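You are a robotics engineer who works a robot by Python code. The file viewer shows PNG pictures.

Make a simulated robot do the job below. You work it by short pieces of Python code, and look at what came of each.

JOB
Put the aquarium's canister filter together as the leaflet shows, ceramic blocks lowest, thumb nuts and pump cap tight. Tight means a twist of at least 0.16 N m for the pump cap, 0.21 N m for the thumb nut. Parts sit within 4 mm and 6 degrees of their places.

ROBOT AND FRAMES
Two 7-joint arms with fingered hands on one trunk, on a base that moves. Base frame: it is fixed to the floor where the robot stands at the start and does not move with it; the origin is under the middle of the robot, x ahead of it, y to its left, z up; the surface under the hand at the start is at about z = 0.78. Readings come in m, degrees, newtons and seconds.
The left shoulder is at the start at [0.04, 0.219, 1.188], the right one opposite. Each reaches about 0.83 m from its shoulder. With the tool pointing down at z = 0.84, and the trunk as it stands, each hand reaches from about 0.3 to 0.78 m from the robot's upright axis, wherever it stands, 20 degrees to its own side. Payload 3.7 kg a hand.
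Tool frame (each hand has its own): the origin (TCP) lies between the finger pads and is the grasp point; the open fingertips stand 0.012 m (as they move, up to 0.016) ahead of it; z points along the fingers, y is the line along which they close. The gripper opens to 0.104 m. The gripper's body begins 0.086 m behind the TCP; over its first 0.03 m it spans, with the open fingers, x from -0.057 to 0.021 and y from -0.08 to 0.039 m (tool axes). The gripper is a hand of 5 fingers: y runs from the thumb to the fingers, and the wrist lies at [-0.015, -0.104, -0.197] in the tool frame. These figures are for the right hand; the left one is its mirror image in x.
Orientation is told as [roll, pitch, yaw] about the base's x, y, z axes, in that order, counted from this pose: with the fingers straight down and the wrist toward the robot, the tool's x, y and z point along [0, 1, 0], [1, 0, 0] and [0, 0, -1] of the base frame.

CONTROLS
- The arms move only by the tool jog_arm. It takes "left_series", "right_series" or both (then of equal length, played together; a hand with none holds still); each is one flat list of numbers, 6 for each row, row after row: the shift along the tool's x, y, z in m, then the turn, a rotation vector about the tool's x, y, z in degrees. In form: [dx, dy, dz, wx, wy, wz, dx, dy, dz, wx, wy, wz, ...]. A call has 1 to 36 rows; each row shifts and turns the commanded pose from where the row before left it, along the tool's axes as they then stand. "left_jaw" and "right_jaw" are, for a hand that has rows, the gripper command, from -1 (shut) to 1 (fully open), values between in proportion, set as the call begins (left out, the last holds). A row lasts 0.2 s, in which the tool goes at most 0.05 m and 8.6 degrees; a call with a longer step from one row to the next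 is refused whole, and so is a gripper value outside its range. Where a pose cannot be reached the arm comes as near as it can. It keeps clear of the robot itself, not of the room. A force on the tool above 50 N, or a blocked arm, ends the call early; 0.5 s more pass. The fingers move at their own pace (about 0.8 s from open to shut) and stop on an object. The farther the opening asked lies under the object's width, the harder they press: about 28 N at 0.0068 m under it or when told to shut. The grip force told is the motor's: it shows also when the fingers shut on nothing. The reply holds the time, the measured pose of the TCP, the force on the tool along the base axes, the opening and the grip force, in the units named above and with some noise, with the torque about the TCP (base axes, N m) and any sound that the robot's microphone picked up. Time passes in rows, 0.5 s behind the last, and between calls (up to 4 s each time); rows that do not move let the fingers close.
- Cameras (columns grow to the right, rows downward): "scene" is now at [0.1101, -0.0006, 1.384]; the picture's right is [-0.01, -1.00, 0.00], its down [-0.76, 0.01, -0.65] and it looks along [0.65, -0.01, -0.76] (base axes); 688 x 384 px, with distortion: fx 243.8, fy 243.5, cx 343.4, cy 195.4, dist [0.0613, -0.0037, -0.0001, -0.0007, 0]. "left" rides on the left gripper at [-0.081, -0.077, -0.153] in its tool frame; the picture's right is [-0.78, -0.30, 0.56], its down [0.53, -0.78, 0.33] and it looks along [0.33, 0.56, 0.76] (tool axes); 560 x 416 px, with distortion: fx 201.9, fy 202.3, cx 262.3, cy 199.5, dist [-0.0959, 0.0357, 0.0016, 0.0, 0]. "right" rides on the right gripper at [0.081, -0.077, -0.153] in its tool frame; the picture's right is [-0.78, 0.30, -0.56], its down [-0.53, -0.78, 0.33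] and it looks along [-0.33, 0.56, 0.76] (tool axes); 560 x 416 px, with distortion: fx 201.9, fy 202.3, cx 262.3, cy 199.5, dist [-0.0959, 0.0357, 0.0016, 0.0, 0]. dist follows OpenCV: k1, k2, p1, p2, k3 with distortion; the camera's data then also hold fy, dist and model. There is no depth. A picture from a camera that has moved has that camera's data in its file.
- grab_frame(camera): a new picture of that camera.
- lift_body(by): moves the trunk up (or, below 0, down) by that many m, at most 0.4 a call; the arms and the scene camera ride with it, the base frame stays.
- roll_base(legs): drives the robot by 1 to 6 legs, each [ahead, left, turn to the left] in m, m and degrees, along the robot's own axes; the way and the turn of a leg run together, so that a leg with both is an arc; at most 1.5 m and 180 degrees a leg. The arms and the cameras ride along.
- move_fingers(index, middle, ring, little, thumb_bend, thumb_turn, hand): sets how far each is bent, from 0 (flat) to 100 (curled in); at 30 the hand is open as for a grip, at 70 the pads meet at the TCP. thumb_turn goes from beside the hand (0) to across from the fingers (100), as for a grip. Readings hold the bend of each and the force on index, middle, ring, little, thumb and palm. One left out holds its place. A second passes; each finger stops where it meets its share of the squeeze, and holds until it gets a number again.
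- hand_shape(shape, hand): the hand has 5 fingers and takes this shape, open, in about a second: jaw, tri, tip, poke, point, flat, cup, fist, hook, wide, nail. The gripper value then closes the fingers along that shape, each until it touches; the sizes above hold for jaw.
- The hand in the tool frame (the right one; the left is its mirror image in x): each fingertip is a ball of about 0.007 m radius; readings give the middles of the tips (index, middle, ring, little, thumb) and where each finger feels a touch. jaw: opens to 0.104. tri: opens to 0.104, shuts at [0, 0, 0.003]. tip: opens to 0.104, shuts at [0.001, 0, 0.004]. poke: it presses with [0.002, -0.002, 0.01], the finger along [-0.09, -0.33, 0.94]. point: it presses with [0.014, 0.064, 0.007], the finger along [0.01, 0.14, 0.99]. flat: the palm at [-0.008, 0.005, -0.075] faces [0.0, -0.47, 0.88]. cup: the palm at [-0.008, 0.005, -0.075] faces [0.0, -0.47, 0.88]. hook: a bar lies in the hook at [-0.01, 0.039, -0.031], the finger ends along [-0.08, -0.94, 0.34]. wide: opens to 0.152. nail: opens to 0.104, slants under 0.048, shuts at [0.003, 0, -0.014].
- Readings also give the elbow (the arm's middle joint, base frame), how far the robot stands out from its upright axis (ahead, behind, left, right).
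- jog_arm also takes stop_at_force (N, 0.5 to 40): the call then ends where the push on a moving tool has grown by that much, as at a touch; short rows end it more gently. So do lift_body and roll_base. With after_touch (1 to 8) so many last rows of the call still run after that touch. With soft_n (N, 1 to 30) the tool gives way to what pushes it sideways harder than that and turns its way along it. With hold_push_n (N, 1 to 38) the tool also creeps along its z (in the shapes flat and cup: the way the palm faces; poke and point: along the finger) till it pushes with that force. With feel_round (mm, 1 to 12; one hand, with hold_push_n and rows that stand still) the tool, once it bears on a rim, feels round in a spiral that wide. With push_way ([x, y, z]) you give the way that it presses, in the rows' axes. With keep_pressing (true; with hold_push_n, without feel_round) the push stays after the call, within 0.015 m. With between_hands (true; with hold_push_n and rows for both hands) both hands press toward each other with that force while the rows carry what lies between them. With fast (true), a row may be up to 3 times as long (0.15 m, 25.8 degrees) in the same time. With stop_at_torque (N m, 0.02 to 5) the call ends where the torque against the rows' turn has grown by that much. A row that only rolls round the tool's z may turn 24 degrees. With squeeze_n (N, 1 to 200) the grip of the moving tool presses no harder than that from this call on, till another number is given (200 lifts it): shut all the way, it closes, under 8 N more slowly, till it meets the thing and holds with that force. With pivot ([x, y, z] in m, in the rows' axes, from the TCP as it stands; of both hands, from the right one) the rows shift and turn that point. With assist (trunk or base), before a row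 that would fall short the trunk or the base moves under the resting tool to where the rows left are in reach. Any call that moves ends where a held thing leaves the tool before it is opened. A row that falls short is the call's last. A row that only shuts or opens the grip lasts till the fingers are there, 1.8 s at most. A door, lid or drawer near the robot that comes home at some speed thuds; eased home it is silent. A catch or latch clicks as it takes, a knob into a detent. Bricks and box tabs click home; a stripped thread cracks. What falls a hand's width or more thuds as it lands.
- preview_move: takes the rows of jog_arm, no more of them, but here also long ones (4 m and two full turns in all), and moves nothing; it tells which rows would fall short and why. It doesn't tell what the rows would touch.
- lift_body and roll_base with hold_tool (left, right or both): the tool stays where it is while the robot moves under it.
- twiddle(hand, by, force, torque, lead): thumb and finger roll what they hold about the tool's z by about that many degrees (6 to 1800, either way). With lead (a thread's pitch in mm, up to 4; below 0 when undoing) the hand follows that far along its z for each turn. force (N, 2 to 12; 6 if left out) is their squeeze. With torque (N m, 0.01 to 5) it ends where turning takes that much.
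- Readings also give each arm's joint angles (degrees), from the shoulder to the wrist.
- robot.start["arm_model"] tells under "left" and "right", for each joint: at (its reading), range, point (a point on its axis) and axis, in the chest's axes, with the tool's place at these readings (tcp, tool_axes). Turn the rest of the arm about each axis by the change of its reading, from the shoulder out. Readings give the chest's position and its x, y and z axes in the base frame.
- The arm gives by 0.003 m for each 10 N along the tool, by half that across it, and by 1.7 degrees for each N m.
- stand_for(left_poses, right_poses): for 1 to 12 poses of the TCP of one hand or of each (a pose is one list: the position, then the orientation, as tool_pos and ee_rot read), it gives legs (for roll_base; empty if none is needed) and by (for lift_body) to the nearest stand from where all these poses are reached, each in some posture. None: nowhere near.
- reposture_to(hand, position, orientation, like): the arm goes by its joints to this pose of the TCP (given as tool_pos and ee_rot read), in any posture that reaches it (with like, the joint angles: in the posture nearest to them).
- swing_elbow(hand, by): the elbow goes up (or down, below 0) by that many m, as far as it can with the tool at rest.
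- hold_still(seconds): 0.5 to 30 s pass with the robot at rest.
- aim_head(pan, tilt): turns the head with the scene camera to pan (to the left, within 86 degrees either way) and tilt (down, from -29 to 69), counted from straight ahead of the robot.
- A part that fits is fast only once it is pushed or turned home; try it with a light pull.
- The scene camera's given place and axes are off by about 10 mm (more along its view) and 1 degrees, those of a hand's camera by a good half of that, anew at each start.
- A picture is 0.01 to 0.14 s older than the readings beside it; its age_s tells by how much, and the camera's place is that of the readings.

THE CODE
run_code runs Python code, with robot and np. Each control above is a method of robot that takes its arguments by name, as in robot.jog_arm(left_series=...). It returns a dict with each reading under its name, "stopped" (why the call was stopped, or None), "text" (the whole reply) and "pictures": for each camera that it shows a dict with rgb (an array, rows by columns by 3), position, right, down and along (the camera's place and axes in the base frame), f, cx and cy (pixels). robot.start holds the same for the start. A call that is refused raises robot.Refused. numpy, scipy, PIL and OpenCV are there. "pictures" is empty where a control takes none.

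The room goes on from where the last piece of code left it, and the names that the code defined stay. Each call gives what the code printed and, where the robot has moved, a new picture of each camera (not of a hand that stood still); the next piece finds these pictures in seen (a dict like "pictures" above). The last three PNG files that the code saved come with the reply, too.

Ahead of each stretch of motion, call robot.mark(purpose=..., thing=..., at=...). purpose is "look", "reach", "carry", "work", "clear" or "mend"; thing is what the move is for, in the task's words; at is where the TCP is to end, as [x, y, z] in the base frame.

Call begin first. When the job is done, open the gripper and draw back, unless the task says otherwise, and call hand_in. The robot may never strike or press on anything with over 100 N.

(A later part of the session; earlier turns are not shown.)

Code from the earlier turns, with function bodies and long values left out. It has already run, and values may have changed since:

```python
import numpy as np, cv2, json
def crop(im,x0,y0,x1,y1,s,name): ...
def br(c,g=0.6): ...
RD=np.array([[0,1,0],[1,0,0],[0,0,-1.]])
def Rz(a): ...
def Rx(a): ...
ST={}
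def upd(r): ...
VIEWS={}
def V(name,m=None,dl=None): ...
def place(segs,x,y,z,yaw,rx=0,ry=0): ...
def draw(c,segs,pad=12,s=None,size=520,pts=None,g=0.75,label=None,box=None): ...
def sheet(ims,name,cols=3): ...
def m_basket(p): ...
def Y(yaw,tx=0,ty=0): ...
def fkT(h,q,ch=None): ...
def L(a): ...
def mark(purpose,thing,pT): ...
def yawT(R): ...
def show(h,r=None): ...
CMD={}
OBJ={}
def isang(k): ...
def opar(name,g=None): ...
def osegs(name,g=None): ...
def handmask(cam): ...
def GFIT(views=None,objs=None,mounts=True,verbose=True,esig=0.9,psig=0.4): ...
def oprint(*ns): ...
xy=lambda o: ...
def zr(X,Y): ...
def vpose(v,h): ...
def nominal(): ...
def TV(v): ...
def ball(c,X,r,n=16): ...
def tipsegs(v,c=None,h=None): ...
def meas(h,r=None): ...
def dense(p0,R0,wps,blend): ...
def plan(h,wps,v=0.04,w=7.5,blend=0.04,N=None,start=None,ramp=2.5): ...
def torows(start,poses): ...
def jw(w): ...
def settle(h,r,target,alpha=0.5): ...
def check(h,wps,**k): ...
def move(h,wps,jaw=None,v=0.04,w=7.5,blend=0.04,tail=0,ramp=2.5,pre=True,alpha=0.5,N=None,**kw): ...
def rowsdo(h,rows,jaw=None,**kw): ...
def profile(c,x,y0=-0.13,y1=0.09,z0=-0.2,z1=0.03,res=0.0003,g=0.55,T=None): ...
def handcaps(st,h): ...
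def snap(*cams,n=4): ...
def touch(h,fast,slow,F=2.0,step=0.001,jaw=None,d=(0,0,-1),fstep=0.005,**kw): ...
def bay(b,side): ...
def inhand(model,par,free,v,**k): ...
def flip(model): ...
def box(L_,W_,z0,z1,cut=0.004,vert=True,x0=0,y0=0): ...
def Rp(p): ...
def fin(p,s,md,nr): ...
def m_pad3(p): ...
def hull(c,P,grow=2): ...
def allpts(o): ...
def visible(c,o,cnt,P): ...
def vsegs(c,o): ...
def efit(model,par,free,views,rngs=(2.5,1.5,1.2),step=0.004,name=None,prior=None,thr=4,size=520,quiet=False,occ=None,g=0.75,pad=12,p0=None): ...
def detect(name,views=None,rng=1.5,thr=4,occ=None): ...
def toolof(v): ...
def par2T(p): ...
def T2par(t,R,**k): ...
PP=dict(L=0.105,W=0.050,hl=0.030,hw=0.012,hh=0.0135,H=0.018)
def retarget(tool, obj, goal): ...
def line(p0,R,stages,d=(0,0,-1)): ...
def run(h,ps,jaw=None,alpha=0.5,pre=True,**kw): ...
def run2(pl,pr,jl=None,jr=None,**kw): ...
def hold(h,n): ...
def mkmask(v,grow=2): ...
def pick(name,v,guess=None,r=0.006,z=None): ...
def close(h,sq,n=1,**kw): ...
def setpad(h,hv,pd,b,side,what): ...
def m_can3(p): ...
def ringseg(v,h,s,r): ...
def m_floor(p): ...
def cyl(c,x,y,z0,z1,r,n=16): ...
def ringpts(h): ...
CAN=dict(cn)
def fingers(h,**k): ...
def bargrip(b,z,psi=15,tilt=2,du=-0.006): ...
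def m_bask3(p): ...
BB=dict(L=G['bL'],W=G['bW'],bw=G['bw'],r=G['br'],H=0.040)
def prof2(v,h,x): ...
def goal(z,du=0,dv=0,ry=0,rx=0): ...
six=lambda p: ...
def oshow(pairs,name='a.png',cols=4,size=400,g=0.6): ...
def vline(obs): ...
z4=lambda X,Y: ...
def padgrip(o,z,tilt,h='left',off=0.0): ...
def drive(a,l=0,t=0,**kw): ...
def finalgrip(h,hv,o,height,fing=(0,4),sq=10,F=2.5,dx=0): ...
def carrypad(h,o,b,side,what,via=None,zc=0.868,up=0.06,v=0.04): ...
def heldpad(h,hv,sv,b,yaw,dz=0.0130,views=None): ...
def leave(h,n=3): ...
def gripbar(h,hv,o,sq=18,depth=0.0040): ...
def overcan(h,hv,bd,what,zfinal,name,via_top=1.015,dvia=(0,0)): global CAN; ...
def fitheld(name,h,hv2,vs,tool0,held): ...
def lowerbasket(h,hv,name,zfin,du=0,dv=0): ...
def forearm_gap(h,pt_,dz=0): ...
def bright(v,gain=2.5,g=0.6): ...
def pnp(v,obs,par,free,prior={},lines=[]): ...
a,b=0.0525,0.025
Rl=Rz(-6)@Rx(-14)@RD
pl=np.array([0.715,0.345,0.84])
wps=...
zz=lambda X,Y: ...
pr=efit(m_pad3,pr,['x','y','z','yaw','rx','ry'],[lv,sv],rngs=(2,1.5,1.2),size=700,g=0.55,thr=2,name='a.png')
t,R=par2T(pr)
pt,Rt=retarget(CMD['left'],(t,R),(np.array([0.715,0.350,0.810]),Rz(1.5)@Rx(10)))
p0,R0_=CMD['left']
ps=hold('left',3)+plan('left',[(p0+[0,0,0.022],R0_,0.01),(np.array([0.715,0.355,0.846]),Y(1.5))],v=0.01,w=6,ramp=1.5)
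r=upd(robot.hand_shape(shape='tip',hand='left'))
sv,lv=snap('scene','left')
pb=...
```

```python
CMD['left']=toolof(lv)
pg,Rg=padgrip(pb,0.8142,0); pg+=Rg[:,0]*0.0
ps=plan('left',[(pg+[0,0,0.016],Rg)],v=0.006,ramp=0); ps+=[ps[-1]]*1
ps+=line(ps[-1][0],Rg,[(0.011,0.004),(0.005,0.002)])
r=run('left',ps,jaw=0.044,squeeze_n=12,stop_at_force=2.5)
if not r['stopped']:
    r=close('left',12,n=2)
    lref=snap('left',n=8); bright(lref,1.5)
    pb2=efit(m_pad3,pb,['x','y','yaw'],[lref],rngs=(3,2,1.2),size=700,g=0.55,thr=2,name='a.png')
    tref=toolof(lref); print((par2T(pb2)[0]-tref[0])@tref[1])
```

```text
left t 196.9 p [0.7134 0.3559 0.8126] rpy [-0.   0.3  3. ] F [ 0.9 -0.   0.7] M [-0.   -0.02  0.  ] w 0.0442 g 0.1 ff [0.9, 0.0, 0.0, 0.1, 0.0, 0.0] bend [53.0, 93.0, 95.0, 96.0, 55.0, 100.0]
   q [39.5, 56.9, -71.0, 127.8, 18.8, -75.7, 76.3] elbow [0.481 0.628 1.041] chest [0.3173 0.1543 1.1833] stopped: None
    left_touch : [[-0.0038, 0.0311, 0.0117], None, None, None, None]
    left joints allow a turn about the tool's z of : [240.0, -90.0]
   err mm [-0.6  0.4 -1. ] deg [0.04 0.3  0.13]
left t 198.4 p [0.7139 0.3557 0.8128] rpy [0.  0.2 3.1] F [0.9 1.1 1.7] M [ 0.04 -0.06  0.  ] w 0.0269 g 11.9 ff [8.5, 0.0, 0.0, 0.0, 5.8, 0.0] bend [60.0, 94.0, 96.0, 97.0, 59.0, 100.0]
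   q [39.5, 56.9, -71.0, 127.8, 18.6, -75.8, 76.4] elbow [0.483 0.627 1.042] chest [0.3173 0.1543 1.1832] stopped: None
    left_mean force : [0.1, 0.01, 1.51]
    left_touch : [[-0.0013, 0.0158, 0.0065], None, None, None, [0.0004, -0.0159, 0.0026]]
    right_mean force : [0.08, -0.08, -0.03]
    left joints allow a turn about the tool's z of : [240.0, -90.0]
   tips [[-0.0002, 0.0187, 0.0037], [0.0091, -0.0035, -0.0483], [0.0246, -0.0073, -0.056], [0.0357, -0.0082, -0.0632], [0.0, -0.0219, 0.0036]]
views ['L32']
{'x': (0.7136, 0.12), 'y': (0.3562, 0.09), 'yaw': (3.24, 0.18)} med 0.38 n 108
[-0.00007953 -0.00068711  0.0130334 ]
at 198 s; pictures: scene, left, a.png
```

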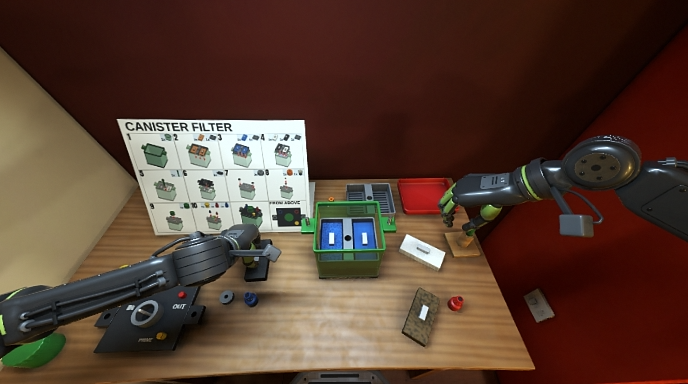

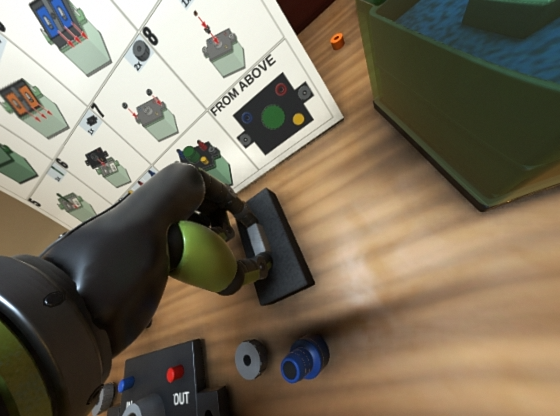

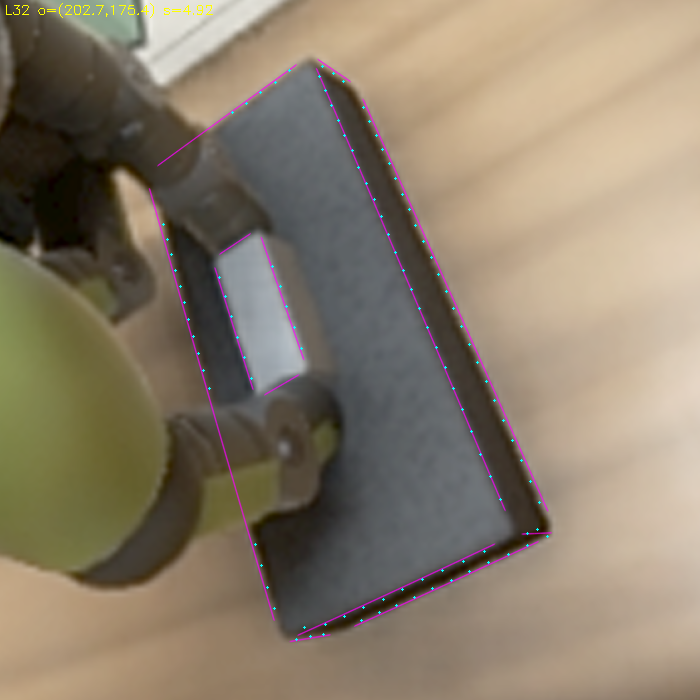

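```python
CMD['left']=tref; obj=par2T(pb2); c,yw=bay('bC2',+1)
p0,R0_=CMD['left']; pt,Rt=retarget(tref,obj,(np.r_[c[:2],0.849],Rz(yw)))
wps=[(np.r_[p0[:2],1.02],R0_,0.04),(np.array([0.80,0.17,1.02]),Rt,0.05),(np.r_[pt[:2],1.015],Rt,0.035),(pt,Rt)]
mark('carry','black carbon pad',pt-[0,0,0.044])
r=move('left',wps,v=0.036)
sv,lv,rv=snap('scene','left','right',n=10); bright(lv)
pe=T2par(*retarget(obj,tref,toolof(lv)),**PP)
for rg in(2,1.2): detect('bC2',[lv],rng=rg,occ=[allpts(m_pad3(pe))]); detect('can',[sv,rv],rng=rg); GFIT(verbose=False)
oprint('bC2'); pe=T2par(*retarget(obj,tref,toolof(lv)),**PP); print('expected',{k:round(pe[k],4) for k in six(pe)},bay('bC2',1))
SM=dict(L=0.104,W=0.049,H=0.0195)
pf=efit(m_pad3,dict(pe,**SM),['x','y','z','yaw','rx','ry'],[lv,rv],prior=dict(z=0.6,rx=2,ry=2),rngs=(2,1.5,1.2),size=520,g=0.45,thr=2)
sheet(efit.ims+[draw(V(sv),vsegs(V(sv),m_pad3(pf))+osegs('bC2')[0],g=0.45)],'a.png')
sheet([draw(TV(v),[np.zeros((2,3))],box=(275,250,65),size=700,g=g) for v,g in((lref,0.55),(lv,0.4))],'b.png')
```

```text
left t 203.6 p [0.8919 0.1013 0.8613] rpy [0.2 0.  1.6] F [ 0.  -0.4  0.4] M [-0.01 -0.01  0.01] w 0.024 g 11.7 ff [10.8, 0.0, 0.1, 0.0, 10.7, 0.1] bend [61.0, 100.0, 100.0, 100.0, 61.0, 100.0]
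   q [69.6, 4.3, -83.2, 72.7, 33.6, -76.5, 73.8] elbow [0.653 0.378 1.073] chest [0.3186 0.1523 1.1817] stopped: None
    left_touch : [[-0.0012, 0.0151, 0.004], None, None, None, [-0.0005, -0.0154, 0.0027]]
    left joints allow a turn about the tool's z of : [100.0, -60.0]
   err mm [ 0.2  1.4 -0.6] deg [ 0.03 -0.19 -0.14]
views ['S31', 'L33', 'R17']
bC2 {'x': (0.8921, 0.6), 'y': (0.0618, 0.6), 'yaw': (1.75, 0.2)}
expected {'x': 0.891, 'y': 0.1005, 'z': 0.8484, 'yaw': 1.6203, 'rx': -0.0431, 'ry': -0.1925} (array([0.89089469, 0.1000504 , 0.82043959]), 1.7508835223337078)
{'x': (0.8911, 0.12), 'y': (0.099, 0.15), 'z': (0.8482, 0.29), 'yaw': (1.38, 0.18), 'rx': (-0.09, 0.35), 'ry': (-0.62, 0.32)} med 0.14 n 162
at 204 s; pictures: scene, left, a.png, b.png
```

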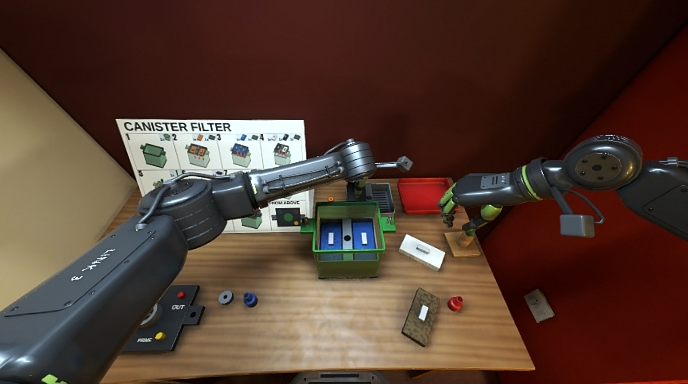

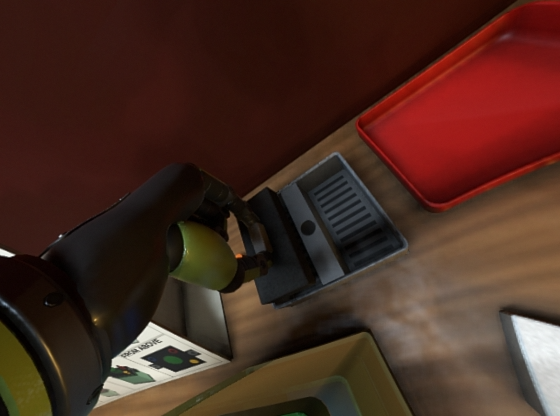

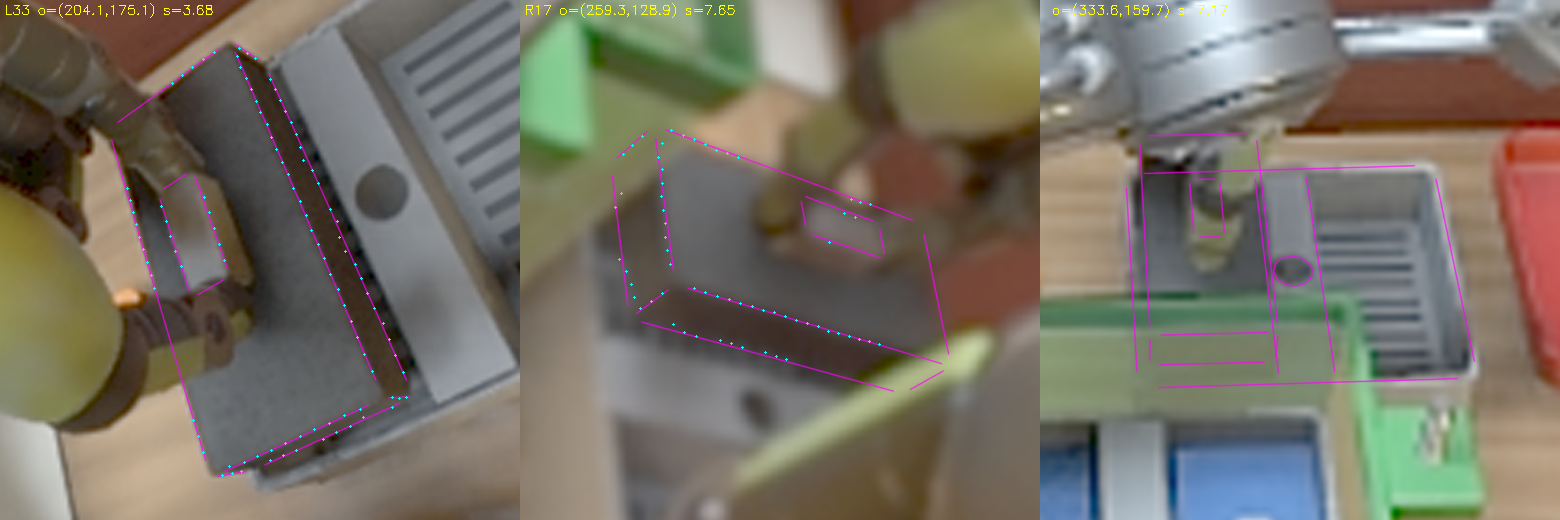

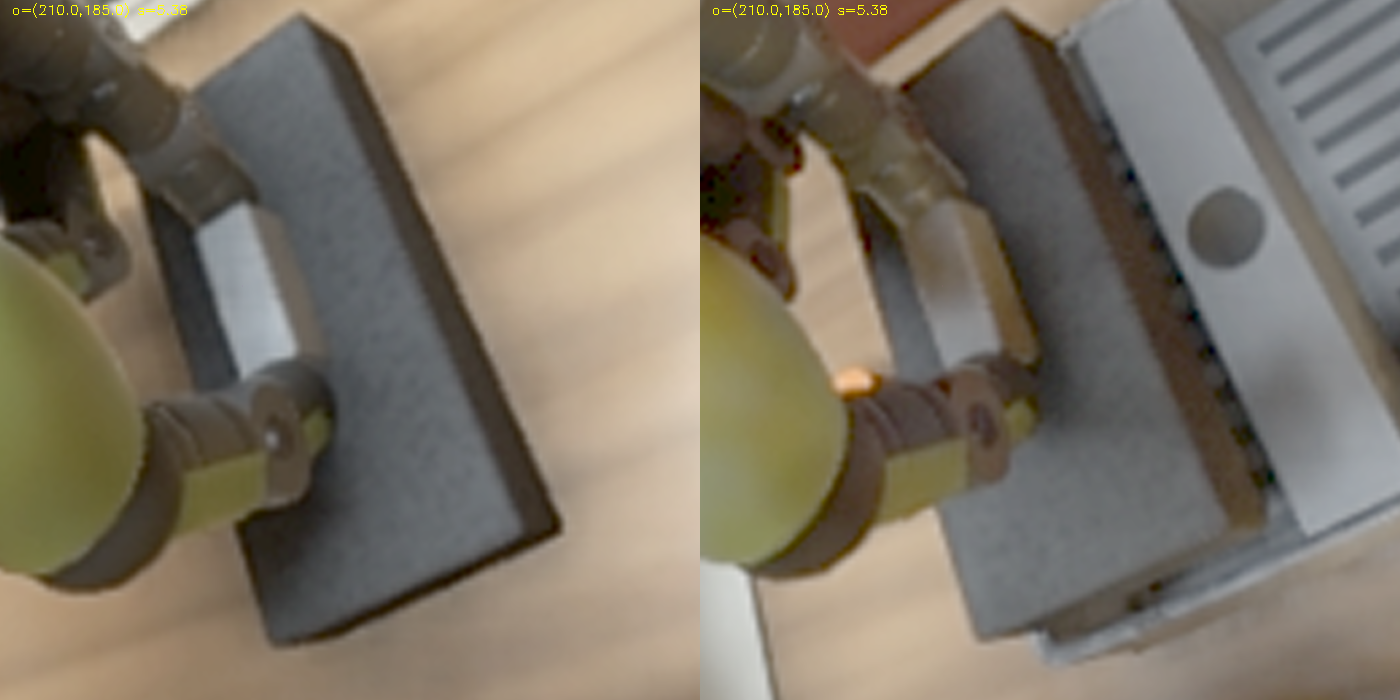

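```python
pd=dict(pf,y=0.0994,x=0.8913,z=0.8484,yaw=1.5,rx=0,ry=-0.3)
r=setpad('left',lv,pd,'bC2',1,'black carbon pad')
sv,lv=snap('scene','left'); crop(br(VIEWS[lv],0.45)['rgb'],200,120,420,330,4,'b.png')
```

```text
[0.89135608 0.10119813 0.85801497] [0.1 0.3 1.8]
left t 207.7 p [0.8903 0.1013 0.8163] rpy [0.2 0.6 2. ] F [0.5 0.2 0.2] M [ 0.01 -0.04  0.02] w 0.0246 g 11.9 ff [11.9, 0.0, 0.0, 0.0, 11.0, 0.0] bend [60.0, 100.0, 100.0, 100.0, 61.0, 100.0]
   q [65.4, 2.9, -84.5, 68.0, 30.5, -72.2, 74.5] elbow [0.649 0.367 1.053] chest [0.3184 0.1522 1.1817] stopped: stopped in row 17 (left hand): the force on the tool changed by as much as was asked; the commanded pose now lies on the row's line, as far along as the tool got
    left_touch : [[0.0002, 0.0149, 0.004], None, None, None, [0.0007, -0.0147, 0.0031]]
    left joints allow a turn about the tool's z of : [90.0, -50.0]
    stopped in row 17 (left hand) : the force on the tool changed by as much as was asked; the commanded pose now lies on the row's line, as far along as the tool got
   err mm [-1.1 -0.6  2.5] deg [0.04 0.28 0.19]
pad top at 0.8035032713111562
views ['S32', 'L34']
at 208 s; pictures: scene, left, b.png
```

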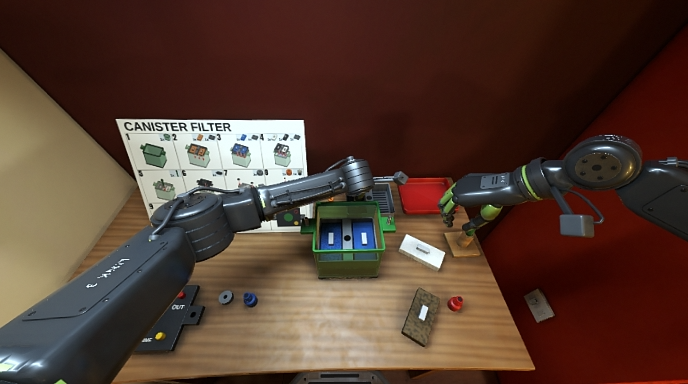

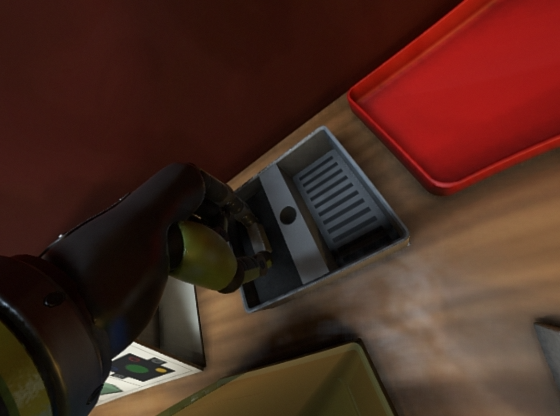

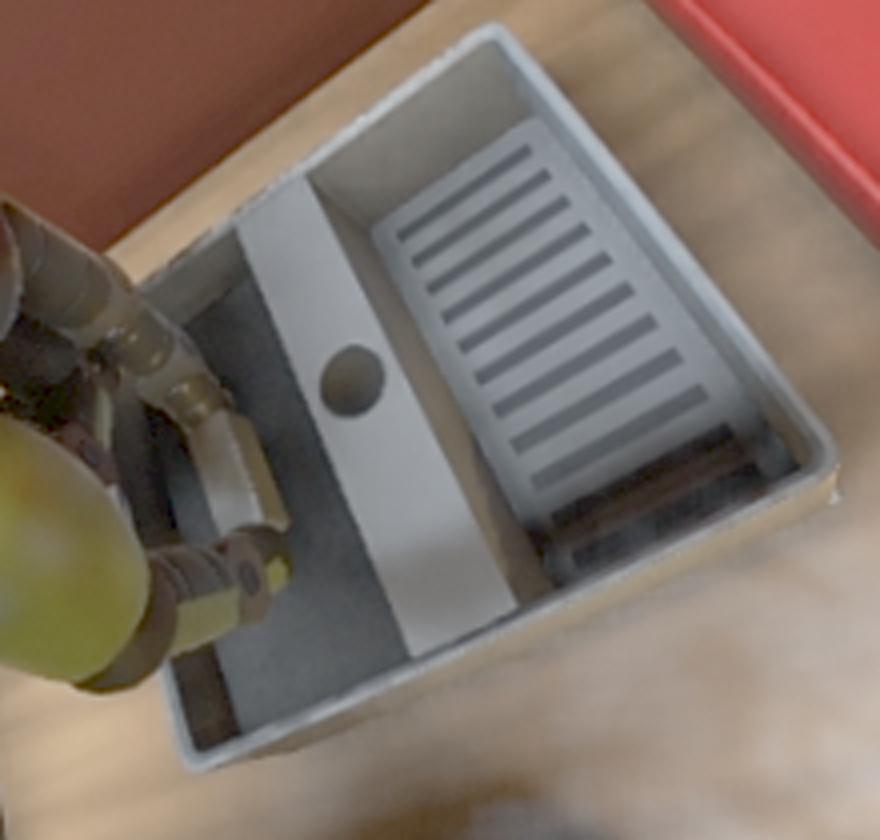

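```python
pg,Rg=padgrip(opar('white'),0.8145,0)
mark('reach','white floss pad',pg)
r=upd(robot.hand_shape(shape='tip',hand='right')); print(ST['right_fingertips'])
CMD['right']=meas('right',r)
p0,R0_=CMD['left']
WAITL=(np.array([0.68,0.42,1.0]),Y(-70))
pl=leave('left'); pl+=plan('left',[(np.r_[p0[:2],1.0],R0_,0.03),(np.array([0.76,0.22,1.005]),Y(-25),0.06),WAITL],start=pl[-1])
pr=hold('right',6)+plan('right',[(pg+[0,0,0.06],Rg,0.02),(pg+[0,0,0.018],Rg)],N=len(pl)-6)
r=run2(pl,pr,jl=0.042,jr=0.044)
sv,lv,rv=snap('scene','left','right')
for rg in(2,1.2): detect('white',[rv],rng=rg); detect('can',[sv,lv],rng=rg); GFIT(verbose=False)
tp,tR=toolof(rv); o=opar('white'); oprint('white')
print('tips in pad frame',np.round(((np.array(ST['right_fingertips'])@tR.T+tp)-[o['x'],o['y'],o['z']])@Rz(o['yaw']),4))
oshow([('white',rv),('can',lv),('bC2',sv)],size=520)
```

```text
[[0.0002, 0.0586, 0.0035], [-0.0096, -0.003, -0.0452], [-0.0251, -0.0075, -0.0525], [-0.0357, -0.0082, -0.0577], [0.0003, -0.0592, 0.0023]]
left t 215.8 p [0.6801 0.4196 0.9956] rpy [ -0.1  -0.4 -70. ] F [-0.1  0.8  0.2] M [ 0.01  0.03 -0.03] w 0.0418 g 0.0 ff [0.1, 0.0, 0.0, 0.1, 0.0, 0.0] bend [53.0, 93.0, 95.0, 96.0, 54.0, 100.0]
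   q [61.4, 82.3, -56.5, 120.8, 110.7, -65.1, -36.0] elbow [0.414 0.686 1.162] chest [0.3173 0.1554 1.1808] stopped: None
    left joints allow a turn about the tool's z of : [170.0, -70.0]
    right joints allow a turn about the tool's z of : [110.0, -170.0]
   err mm [ 0.1 -0.3 -3.1] deg [-0.46  0.04 -0.02]
right t 215.8 p [ 0.7303 -0.0637  0.833 ] rpy [ 0.1  0.4 58.9] F [ 0.3  0.2 -0.8] M [ 0.01  0.   -0.01] w 0.0436 g 0.0 ff [0.0, 0.0, 0.0, 0.0, 0.1, 0.0] bend [53.0, 93.0, 95.0, 96.0, 54.0, 100.0]
   q [41.6, 64.4, -59.9, 111.1, 79.7, -48.5, -21.7] elbow [ 0.463 -0.345  1.076] chest [0.3173 0.1554 1.1808] stopped: None
   err mm [-1.1  0.4  0.5] deg [-0.29  0.31  0.12]
views ['S33', 'L35', 'R18']
white {'x': (0.7316, 0.5), 'y': (-0.0644, 0.5), 'yaw': (58.7, 0.3)}
tips in pad frame [[ 0.0285  0.0007  0.028 ]
 [-0.0029 -0.0079  0.0797]
 [-0.007  -0.0246  0.0877]
 [-0.0073 -0.0352  0.0939]
 [-0.0299  0.0007  0.0297]]
at 216 s; pictures: scene, right, left, a.png
```

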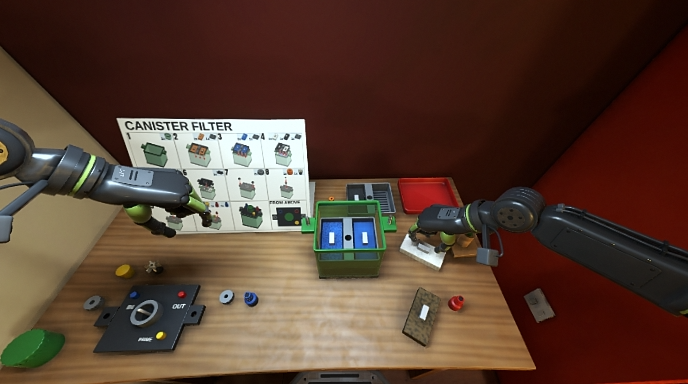

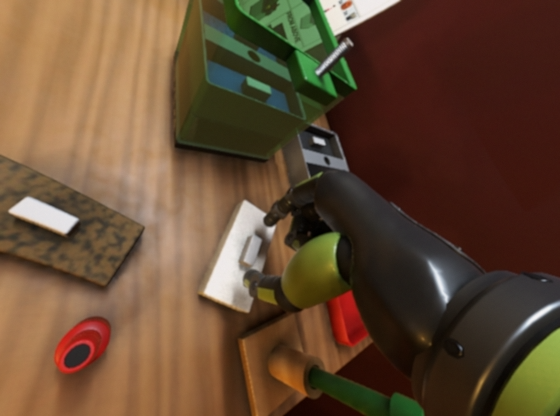

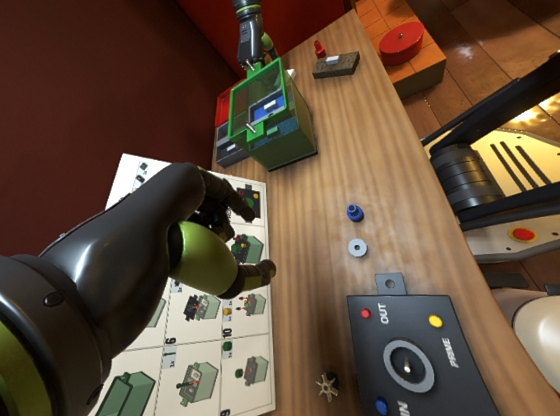

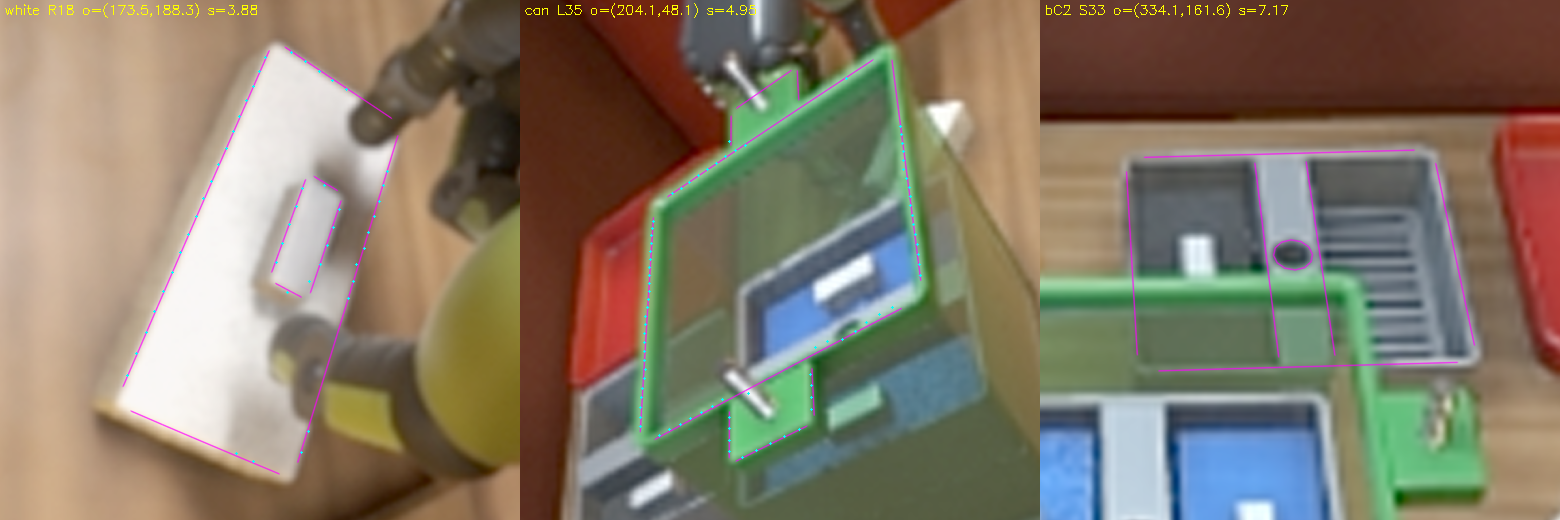

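```python
r=finalgrip('right',rv,o,0.0096,sq=12)
assert not r['stopped'] and ST['right_grasp_force']>6
rref=snap('right',n=6)
pw=efit(m_pad3,dict(PP,x=o['x'],y=o['y'],z=o['z'],yaw=o['yaw'],rx=0,ry=0),['x','y','yaw'],[rref],rngs=(2.5,1.5,1.2),size=500,thr=2); im0=efit.ims
tref=toolof(rref); obj=par2T(pw); print((obj[0]-tref[0])@tref[1])
CMD['right']=tref; c,yw=bay('bC2',-1); p0,R0_=tref; pt,Rt=retarget(tref,obj,(np.r_[c[:2],0.849],Rz(yw)))
wps=[(p0+[0,0,0.07],R0_,0.025),(np.array([0.875,-0.055,0.885]),Y(20),0.04),(pt+[0,0,0.02],Rt,0.015),(pt,Rt)]
mark('carry','white floss pad',pt-[0,0,0.044])
r=move('right',wps,v=0.03)
sv,lv,rv=snap('scene','left','right',n=8)
pe=T2par(*retarget(obj,tref,toolof(rv)),**PP)
for rg in(2,1.2): detect('bC2',[rv],rng=rg,occ=[allpts(m_pad3(pe))]); detect('can',[sv,lv],rng=rg); GFIT(verbose=False)
oprint('bC2'); pe=T2par(*retarget(obj,tref,toolof(rv)),**PP); print('expected',{k:round(pe[k],4) for k in six(pe)},bay('bC2',-1))
pf=efit(m_pad3,pe,['x','y','z','yaw','rx','ry'],[rv],prior=dict(z=0.6,rx=2,ry=2),rngs=(2,1.5,1.2),size=500,thr=2)
E=OBJ['bC2']['E'][rv]
sheet(im0+efit.ims+[draw(V(rv),osegs('bC2')[0],pts=E[0][E[2]],g=0.5,size=500),draw(V(sv),vsegs(V(sv),m_pad3(pf))+osegs('bC2')[0],g=0.6,size=500)],'a.png',cols=2)
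```

```text
shift [ 0.001   0.0002 -0.0192]
right t 217.4 p [ 0.7319 -0.0632  0.8128] rpy [ 0.1  0.4 58.9] F [-0.3  0.6  1.1] M [ 0.01 -0.04 -0.02] w 0.0435 g 0.1 ff [1.1, 0.1, 0.0, 0.0, 0.1, 0.0] bend [53.0, 93.0, 95.0, 96.0, 54.0, 100.0]
   q [40.0, 63.1, -60.7, 109.0, 78.6, -46.5, -23.1] elbow [ 0.464 -0.336  1.064] chest [0.3172 0.1555 1.1808] stopped: None
    right_touch : [[0.0025, 0.031, 0.0117], None, None, None, None]
    right joints allow a turn about the tool's z of : [110.0, -170.0]
   err mm [-0.2  0.5 -1.2] deg [-0.02 -0.    0.09]
right t 218.5 p [ 0.7319 -0.0635  0.8138] rpy [ 0.2  0.3 58.8] F [1.  1.1 1.6] M [ 0.06 -0.03  0.02] w 0.0247 g 7.3 ff [2.7, 0.0, 0.0, 0.0, 0.6, 0.0] bend [60.0, 93.0, 95.0, 96.0, 57.0, 100.0]
   q [40.0, 63.1, -60.7, 109.0, 78.6, -46.5, -23.1] elbow [ 0.464 -0.336  1.064] chest [0.3172 0.1558 1.1808] stopped: None
    left_mean force : [-0.26, 0.24, -0.06]
    right_mean force : [0.0, -0.07, 1.2]
    right_touch : [[0.0017, 0.0173, 0.0101], None, None, None, [-0.0002, -0.018, 0.003]]
    right joints allow a turn about the tool's z of : [110.0, -170.0]
   tips [[-0.0002, 0.0182, 0.0048], [-0.0085, -0.0032, -0.0475], [-0.0252, -0.0073, -0.0555], [-0.0357, -0.0077, -0.0618], [0.0, -0.0254, 0.0031]]
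views ['R19']
{'x': (0.7319, 0.14), 'y': (-0.0665, 0.19), 'yaw': (58.74, 0.19)} med 0.3 n 83
[-0.00089864 -0.00289922  0.01378254]
right t 222.3 p [0.8953 0.0236 0.8619] rpy [ 0.3 -0.   1.6] F [ 0.1  0.4 -0.7] M [ 0.01 -0.02  0.02] w 0.023 g 11.7 ff [11.0, 0.1, 0.0, 0.1, 11.1, 0.0] bend [62.0, 100.0, 100.0, 100.0, 59.0, 100.0]
   q [53.6, 30.0, -60.3, 90.7, 31.1, -73.6, 50.4] elbow [ 0.586 -0.206  1.028] chest [0.3182 0.1547 1.1864] stopped: None
    right_touch : [[-0.0005, 0.0126, 0.0047], None, None, None, [0.0002, -0.0179, 0.0028]]
    right joints allow a turn about the tool's z of : [110.0, -110.0]
   err mm [-0.6 -0.5 -0.4] deg [ 0.24 -0.27 -0.2 ]
views ['S34', 'L36', 'R20']
bC2 {'x': (0.892, 0.5), 'y': (0.0617, 0.5), 'yaw': (1.72, 0.2)}
expected {'x': 0.893, 'y': 0.0235, 'z': 0.8488, 'yaw': 1.5843, 'rx': 0.2421, 'ry': -0.2861} (array([0.89313647, 0.0234046 , 0.82044467]), 1.7176456664907007)
{'x': (0.8934, 0.22), 'y': (0.0231, 0.19), 'z': (0.8494, 0.42), 'yaw': (1.7, 0.3), 'rx': (-0.94, 0.38), 'ry': (-0.34, 0.64)} med 0.11 n 81
at 222 s; pictures: scene, right, a.png
```

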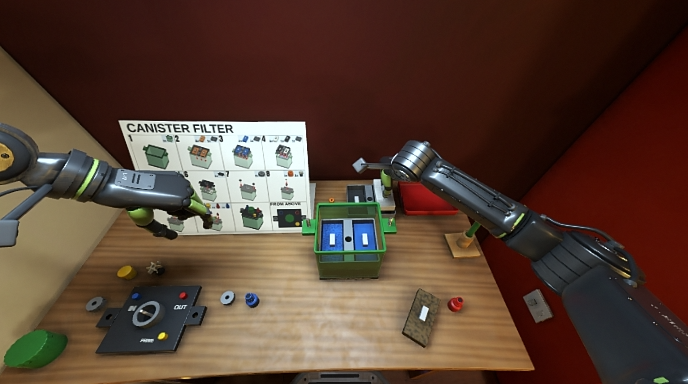

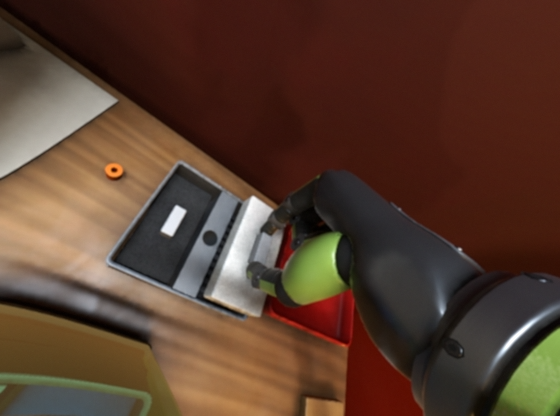

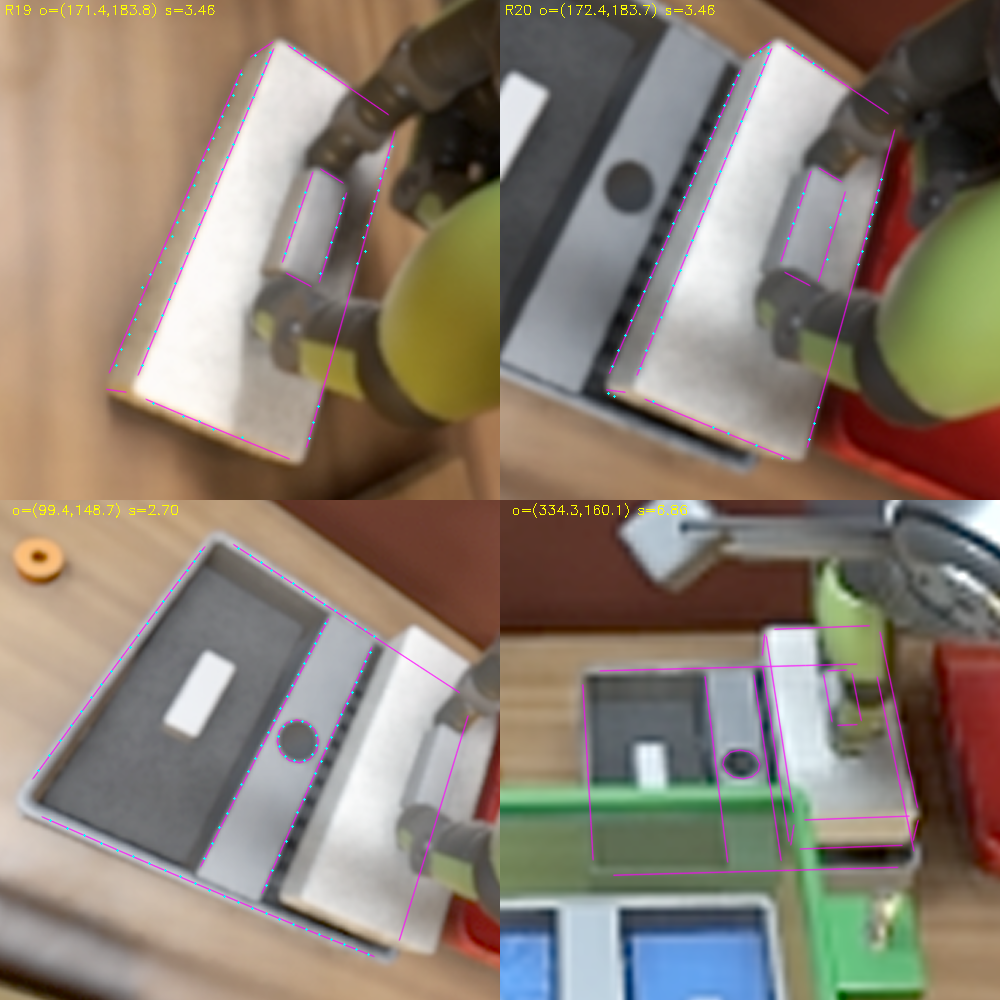

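```python
r=setpad('right',rv,dict(pf,y=0.0233,x=0.8932,z=0.849,rx=-0.4,ry=-0.3),'bC2',-1,'white floss pad')
```

```text
[0.89591477 0.02437259 0.85862962] [0.7 0.3 1.7]
right t 226.5 p [0.8958 0.0228 0.8161] rpy [0.4 0.5 1.5] F [-0.5  0.3  1.2] M [ 0.   -0.06  0.  ] w 0.0231 g 12.1 ff [12.5, 0.0, 0.0, 0.0, 11.4, 0.0] bend [62.0, 100.0, 100.0, 100.0, 58.0, 100.0]
   q [49.9, 28.7, -61.3, 86.2, 27.9, -68.2, 50.6] elbow [ 0.579 -0.198  1.009] chest [0.3181 0.1547 1.1864] stopped: stopped in row 17 (right hand): the force on the tool changed by as much as was asked; the commanded pose now lies on the row's line, as far along as the tool got
    right_touch : [[0.0017, 0.0132, 0.0055], None, None, None, [-0.0006, -0.0178, 0.0028]]
    right joints allow a turn about the tool's z of : [100.0, -100.0]
    stopped in row 17 (right hand) : the force on the tool changed by as much as was asked; the commanded pose now lies on the row's line, as far along as the tool got
   err mm [-0.6 -1.1  2.2] deg [-0.33  0.17 -0.19]
pad top at 0.8031825073161183
at 226 s; pictures: scene, right
```

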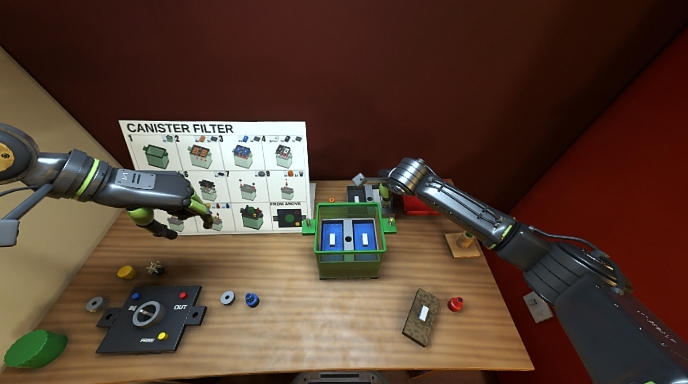

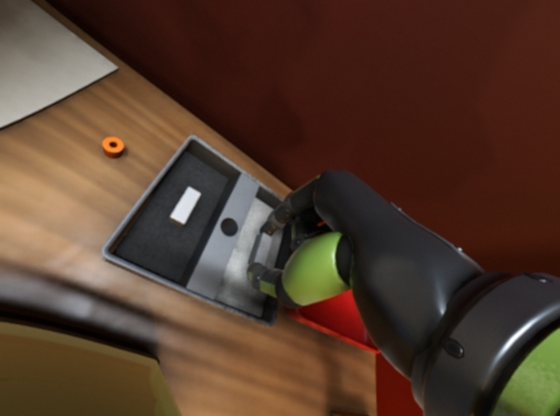

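```python
o=opar('bC2'); print(o)
Rb=Rz(o['yaw']); pb=np.array([o['x'],o['y'],o['z']])+Rb@[-0.004,0,0]; Rg=Rb@Rx(-2)@Y(90)
print(yawT(Rg))
ps=leave('right')
ps+=plan('right',[(ps[-1][0]+[0,0,0.03],ps[-1][1],0.015),(pb+[0,0,0.045],Rg)],v=0.02,w=8.0,start=ps[-1],ramp=1.5)
print(len(ps))
for p,R in ps: print(p.round(3),yawT(R))
print(robot.preview_move(right_series=L(torows(CMD['right'],ps)))['text'])
```

```text
{'x': 0.8919884654847203, 'y': 0.061687395739715815, 'yaw': 1.7176456664907007, 'z': 0.8204446723349422, 'L': 0.11367215050648959, 'W': 0.13358333369407163, 'bw': 0.022246406555876664, 'r': 0.0080308751792467}
[ 0.   2.  91.7]
20
[0.895 0.023 0.817] [0.4 0.5 1.5]
[0.895 0.023 0.817] [0.4 0.5 1.5]
[0.895 0.023 0.817] [0.4 0.5 1.5]
[0.895 0.023 0.821] [0.4 0.5 1.5]
[0.895 0.023 0.832] [0.4 0.5 1.5]
[0.895 0.023 0.838] [0.4 0.5 1.5]
[0.895 0.025 0.856] [0.4 0.5 1.5]
[0.894 0.029 0.86 ] [0.3 0.5 7.3]
[0.894 0.031 0.861] [ 0.2  0.6 14.8]
[0.893 0.033 0.862] [ 0.1  0.7 22.2]
[0.893 0.036 0.863] [ 0.   0.8 29.7]
[0.892 0.038 0.863] [-0.1  1.  37.1]
[0.892 0.042 0.864] [-0.1  1.1 44.5]
[0.891 0.045 0.864] [-0.1  1.3 52. ]
[0.891 0.048 0.864] [-0.2  1.4 59.4]
[0.89  0.051 0.864] [-0.2  1.5 66.9]
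[0.889 0.054 0.865] [-0.1  1.7 74.3]
[0.889 0.057 0.865] [-0.1  1.8 81.8]
[0.888 0.061 0.865] [-0.   2.  89.2]
[0.888 0.062 0.865] [ 0.   2.  91.7]
every row is in reach
right fingertips at the last pose, as now bent (base frame): [[0.866, -0.208, 0.86], [0.87, -0.227, 0.924], [0.884, -0.234, 0.931], [0.896, -0.238, 0.936], [0.856, -0.247, 0.862]]
at 226 s; pictures: scene
```

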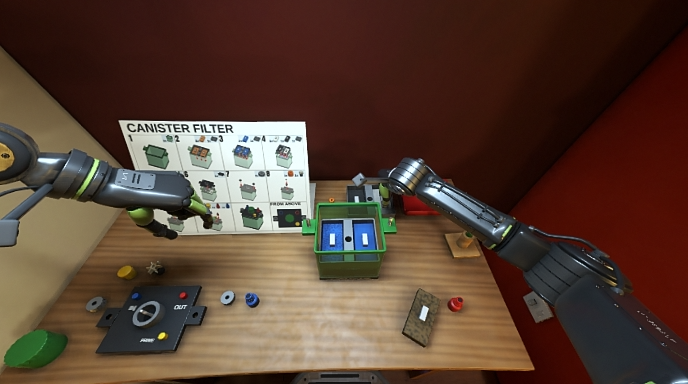

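```python
mark('clear','white floss pad',ps[6][0])
r=run('right',ps,jaw=0.042)
mark('reach','top media basket',pb)
r=upd(robot.hand_shape(shape='tri',hand='right')); show('right',r)
r=move('right',[(pb+[0,0,0.022],Rg)],jaw=0.030,v=0.006,tail=1)
sv,lv,rv=snap('scene','left','right'); print(sv,lv,rv)
```

```text
right t 231.5 p [0.8885 0.0613 0.8651] rpy [-0.1  1.9 92.1] F [-0.2 -0.4 -0.7] M [0.03 0.02 0.01] w 0.0423 g 0.0 ff [0.0, 0.1, 0.0, 0.1, 0.0, 0.1] bend [53.0, 93.0, 95.0, 96.0, 54.0, 100.0]
   q [65.0, 19.7, -59.8, 53.7, 91.0, -77.3, -68.2] elbow [ 0.634 -0.157  1.068] chest [0.3186 0.1549 1.1868] stopped: None
    right joints allow a turn about the tool's z of : [200.0, -20.0]
   err mm [ 0.3  0.1 -0.7] deg [ 0.1  -0.07  0.33]
right t 232.4 p [0.8887 0.0616 0.8651] rpy [-0.1  2.1 91.9] F [-0.8 -0.3  0.2] M [-0.01 -0.01 -0.02] w 0.0935 g 0.0 ff [0.1, 0.1, 0.0, 0.0, 0.0, 0.0] bend [31.0, 35.0, 95.0, 96.0, 34.0, 98.0]
   q [65.0, 19.7, -59.8, 53.7, 91.0, -77.3, -68.1] elbow [ 0.634 -0.157  1.068] chest [0.3187 0.1548 1.1868] stopped: None
right t 235.3 p [0.8878 0.0612 0.8438] rpy [-0.1  2.1 91.9] F [-0.6  0.1  0. ] M [-0.02 -0.01  0.01] w 0.0296 g 0.0 ff [0.1, 0.1, 0.0, 0.1, 0.0, 0.0] bend [59.0, 60.0, 95.0, 97.0, 59.0, 100.0]
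   q [63.4, 18.6, -59.8, 51.1, 90.4, -75.8, -70.5] elbow [ 0.632 -0.15   1.062] chest [0.3186 0.1549 1.1868] stopped: None
    right joints allow a turn about the tool's z of : [190.0, -20.0]
   err mm [ 0.5 -0.1  1. ] deg [-0.03 -0.07  0.22]
views ['S35', 'L37', 'R21']
S35 L37 R21
at 235 s; pictures: scene, right
```

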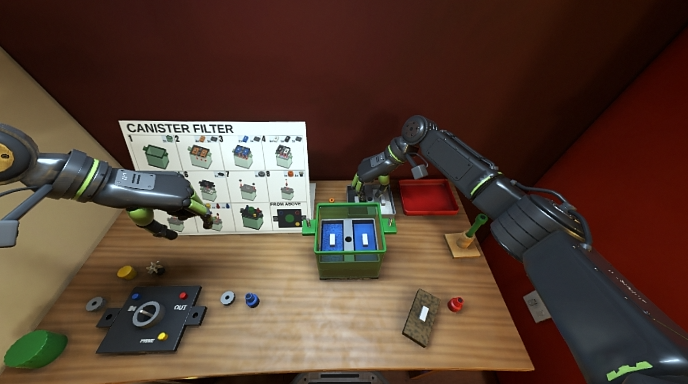

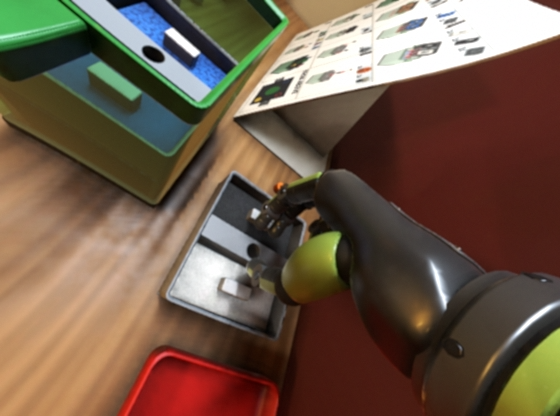

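```python
o0=opar('bC2')
o=efit(m_basket,o0,['x','y','yaw'],[rv,sv],rngs=(3,2,1.5),name='a.png',size=620,g=0.6); print(o0)
```

```text
{'x': (0.8927, 0.1), 'y': (0.0615, 0.08), 'yaw': (1.51, 0.12)} med 0.26 n 212
{'x': 0.8919884654847203, 'y': 0.061687395739715815, 'yaw': 1.7176456664907007, 'z': 0.8204446723349422, 'L': 0.11367215050648959, 'W': 0.13358333369407163, 'bw': 0.022246406555876664, 'r': 0.0080308751792467}
at 235 s; pictures: a.png
```

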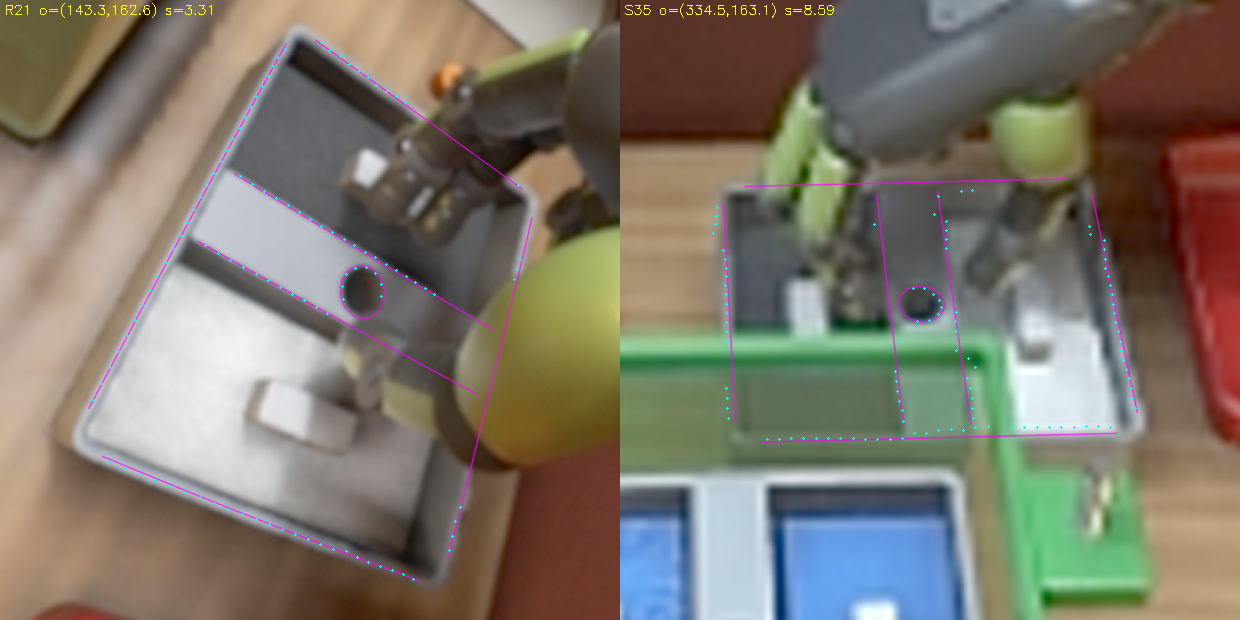

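```python
print(ST['right_fingertips'])
ok=gripbar('right',rv,o); print(ok)
sv,lv,rv=snap('scene','left','right')
bd=efit(m_bask3,dict(BB,x=o['x'],y=o['y'],z=o['z'],yaw=o['yaw'],rx=0,ry=0),['x','y','z','yaw','rx','ry'],[rv,sv],rngs=(3,2,1.5),name='a.png',size=620,g=0.6,prior=dict(z=0.5,rx=0.5,ry=0.5))
```

```text
[[0.0087, 0.0212, 0.0043], [-0.0089, 0.021, 0.0032], [-0.0251, -0.0063, -0.0559], [-0.0358, -0.0076, -0.0621], [0.0002, -0.0199, 0.0024]]
shift [ 0.0028 -0.0021 -0.0251]
right t 237.5 p [0.8913 0.0584 0.8194] rpy [-0.2  1.9 91.8] F [ 0.7 -0.9  0.8] M [ 0.04 -0.01 -0.01] w 0.0291 g 0.0 ff [0.1, 1.0, 0.0, 0.0, 0.2, 0.0] bend [58.0, 59.0, 95.0, 96.0, 59.0, 100.0]
   q [62.2, 16.8, -59.5, 46.4, 90.0, -74.5, -74.4] elbow [ 0.636 -0.139  1.055] chest [0.3186 0.1548 1.1867] stopped: stopped in row 8 (right hand): the force on the tool changed by as much as was asked; the commanded pose now lies on the row's line, as far along as the tool got
    right_touch : [None, [-0.008, 0.0369, 0.0016], None, None, None]
    right joints allow a turn about the tool's z of : [190.0, -10.0]
    stopped in row 8 (right hand) : the force on the tool changed by as much as was asked; the commanded pose now lies on the row's line, as far along as the tool got
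   err mm [-0.4 -0.7  2.1] deg [ 0.07 -0.07 -0.07]
[[-0.0106  0.0198 -0.0052]
 [ 0.0059  0.0199 -0.0034]
 [-0.0009 -0.0252 -0.0021]]
False
views ['S36', 'L38', 'R22']
{'x': (0.8922, 0.09), 'y': (0.0621, 0.08), 'z': (0.8217, 0.23), 'yaw': (1.67, 0.1), 'rx': (0.43, 0.27), 'ry': (-0.34, 0.18)} med 0.25 n 248
at 238 s; pictures: scene, right, a.png
```

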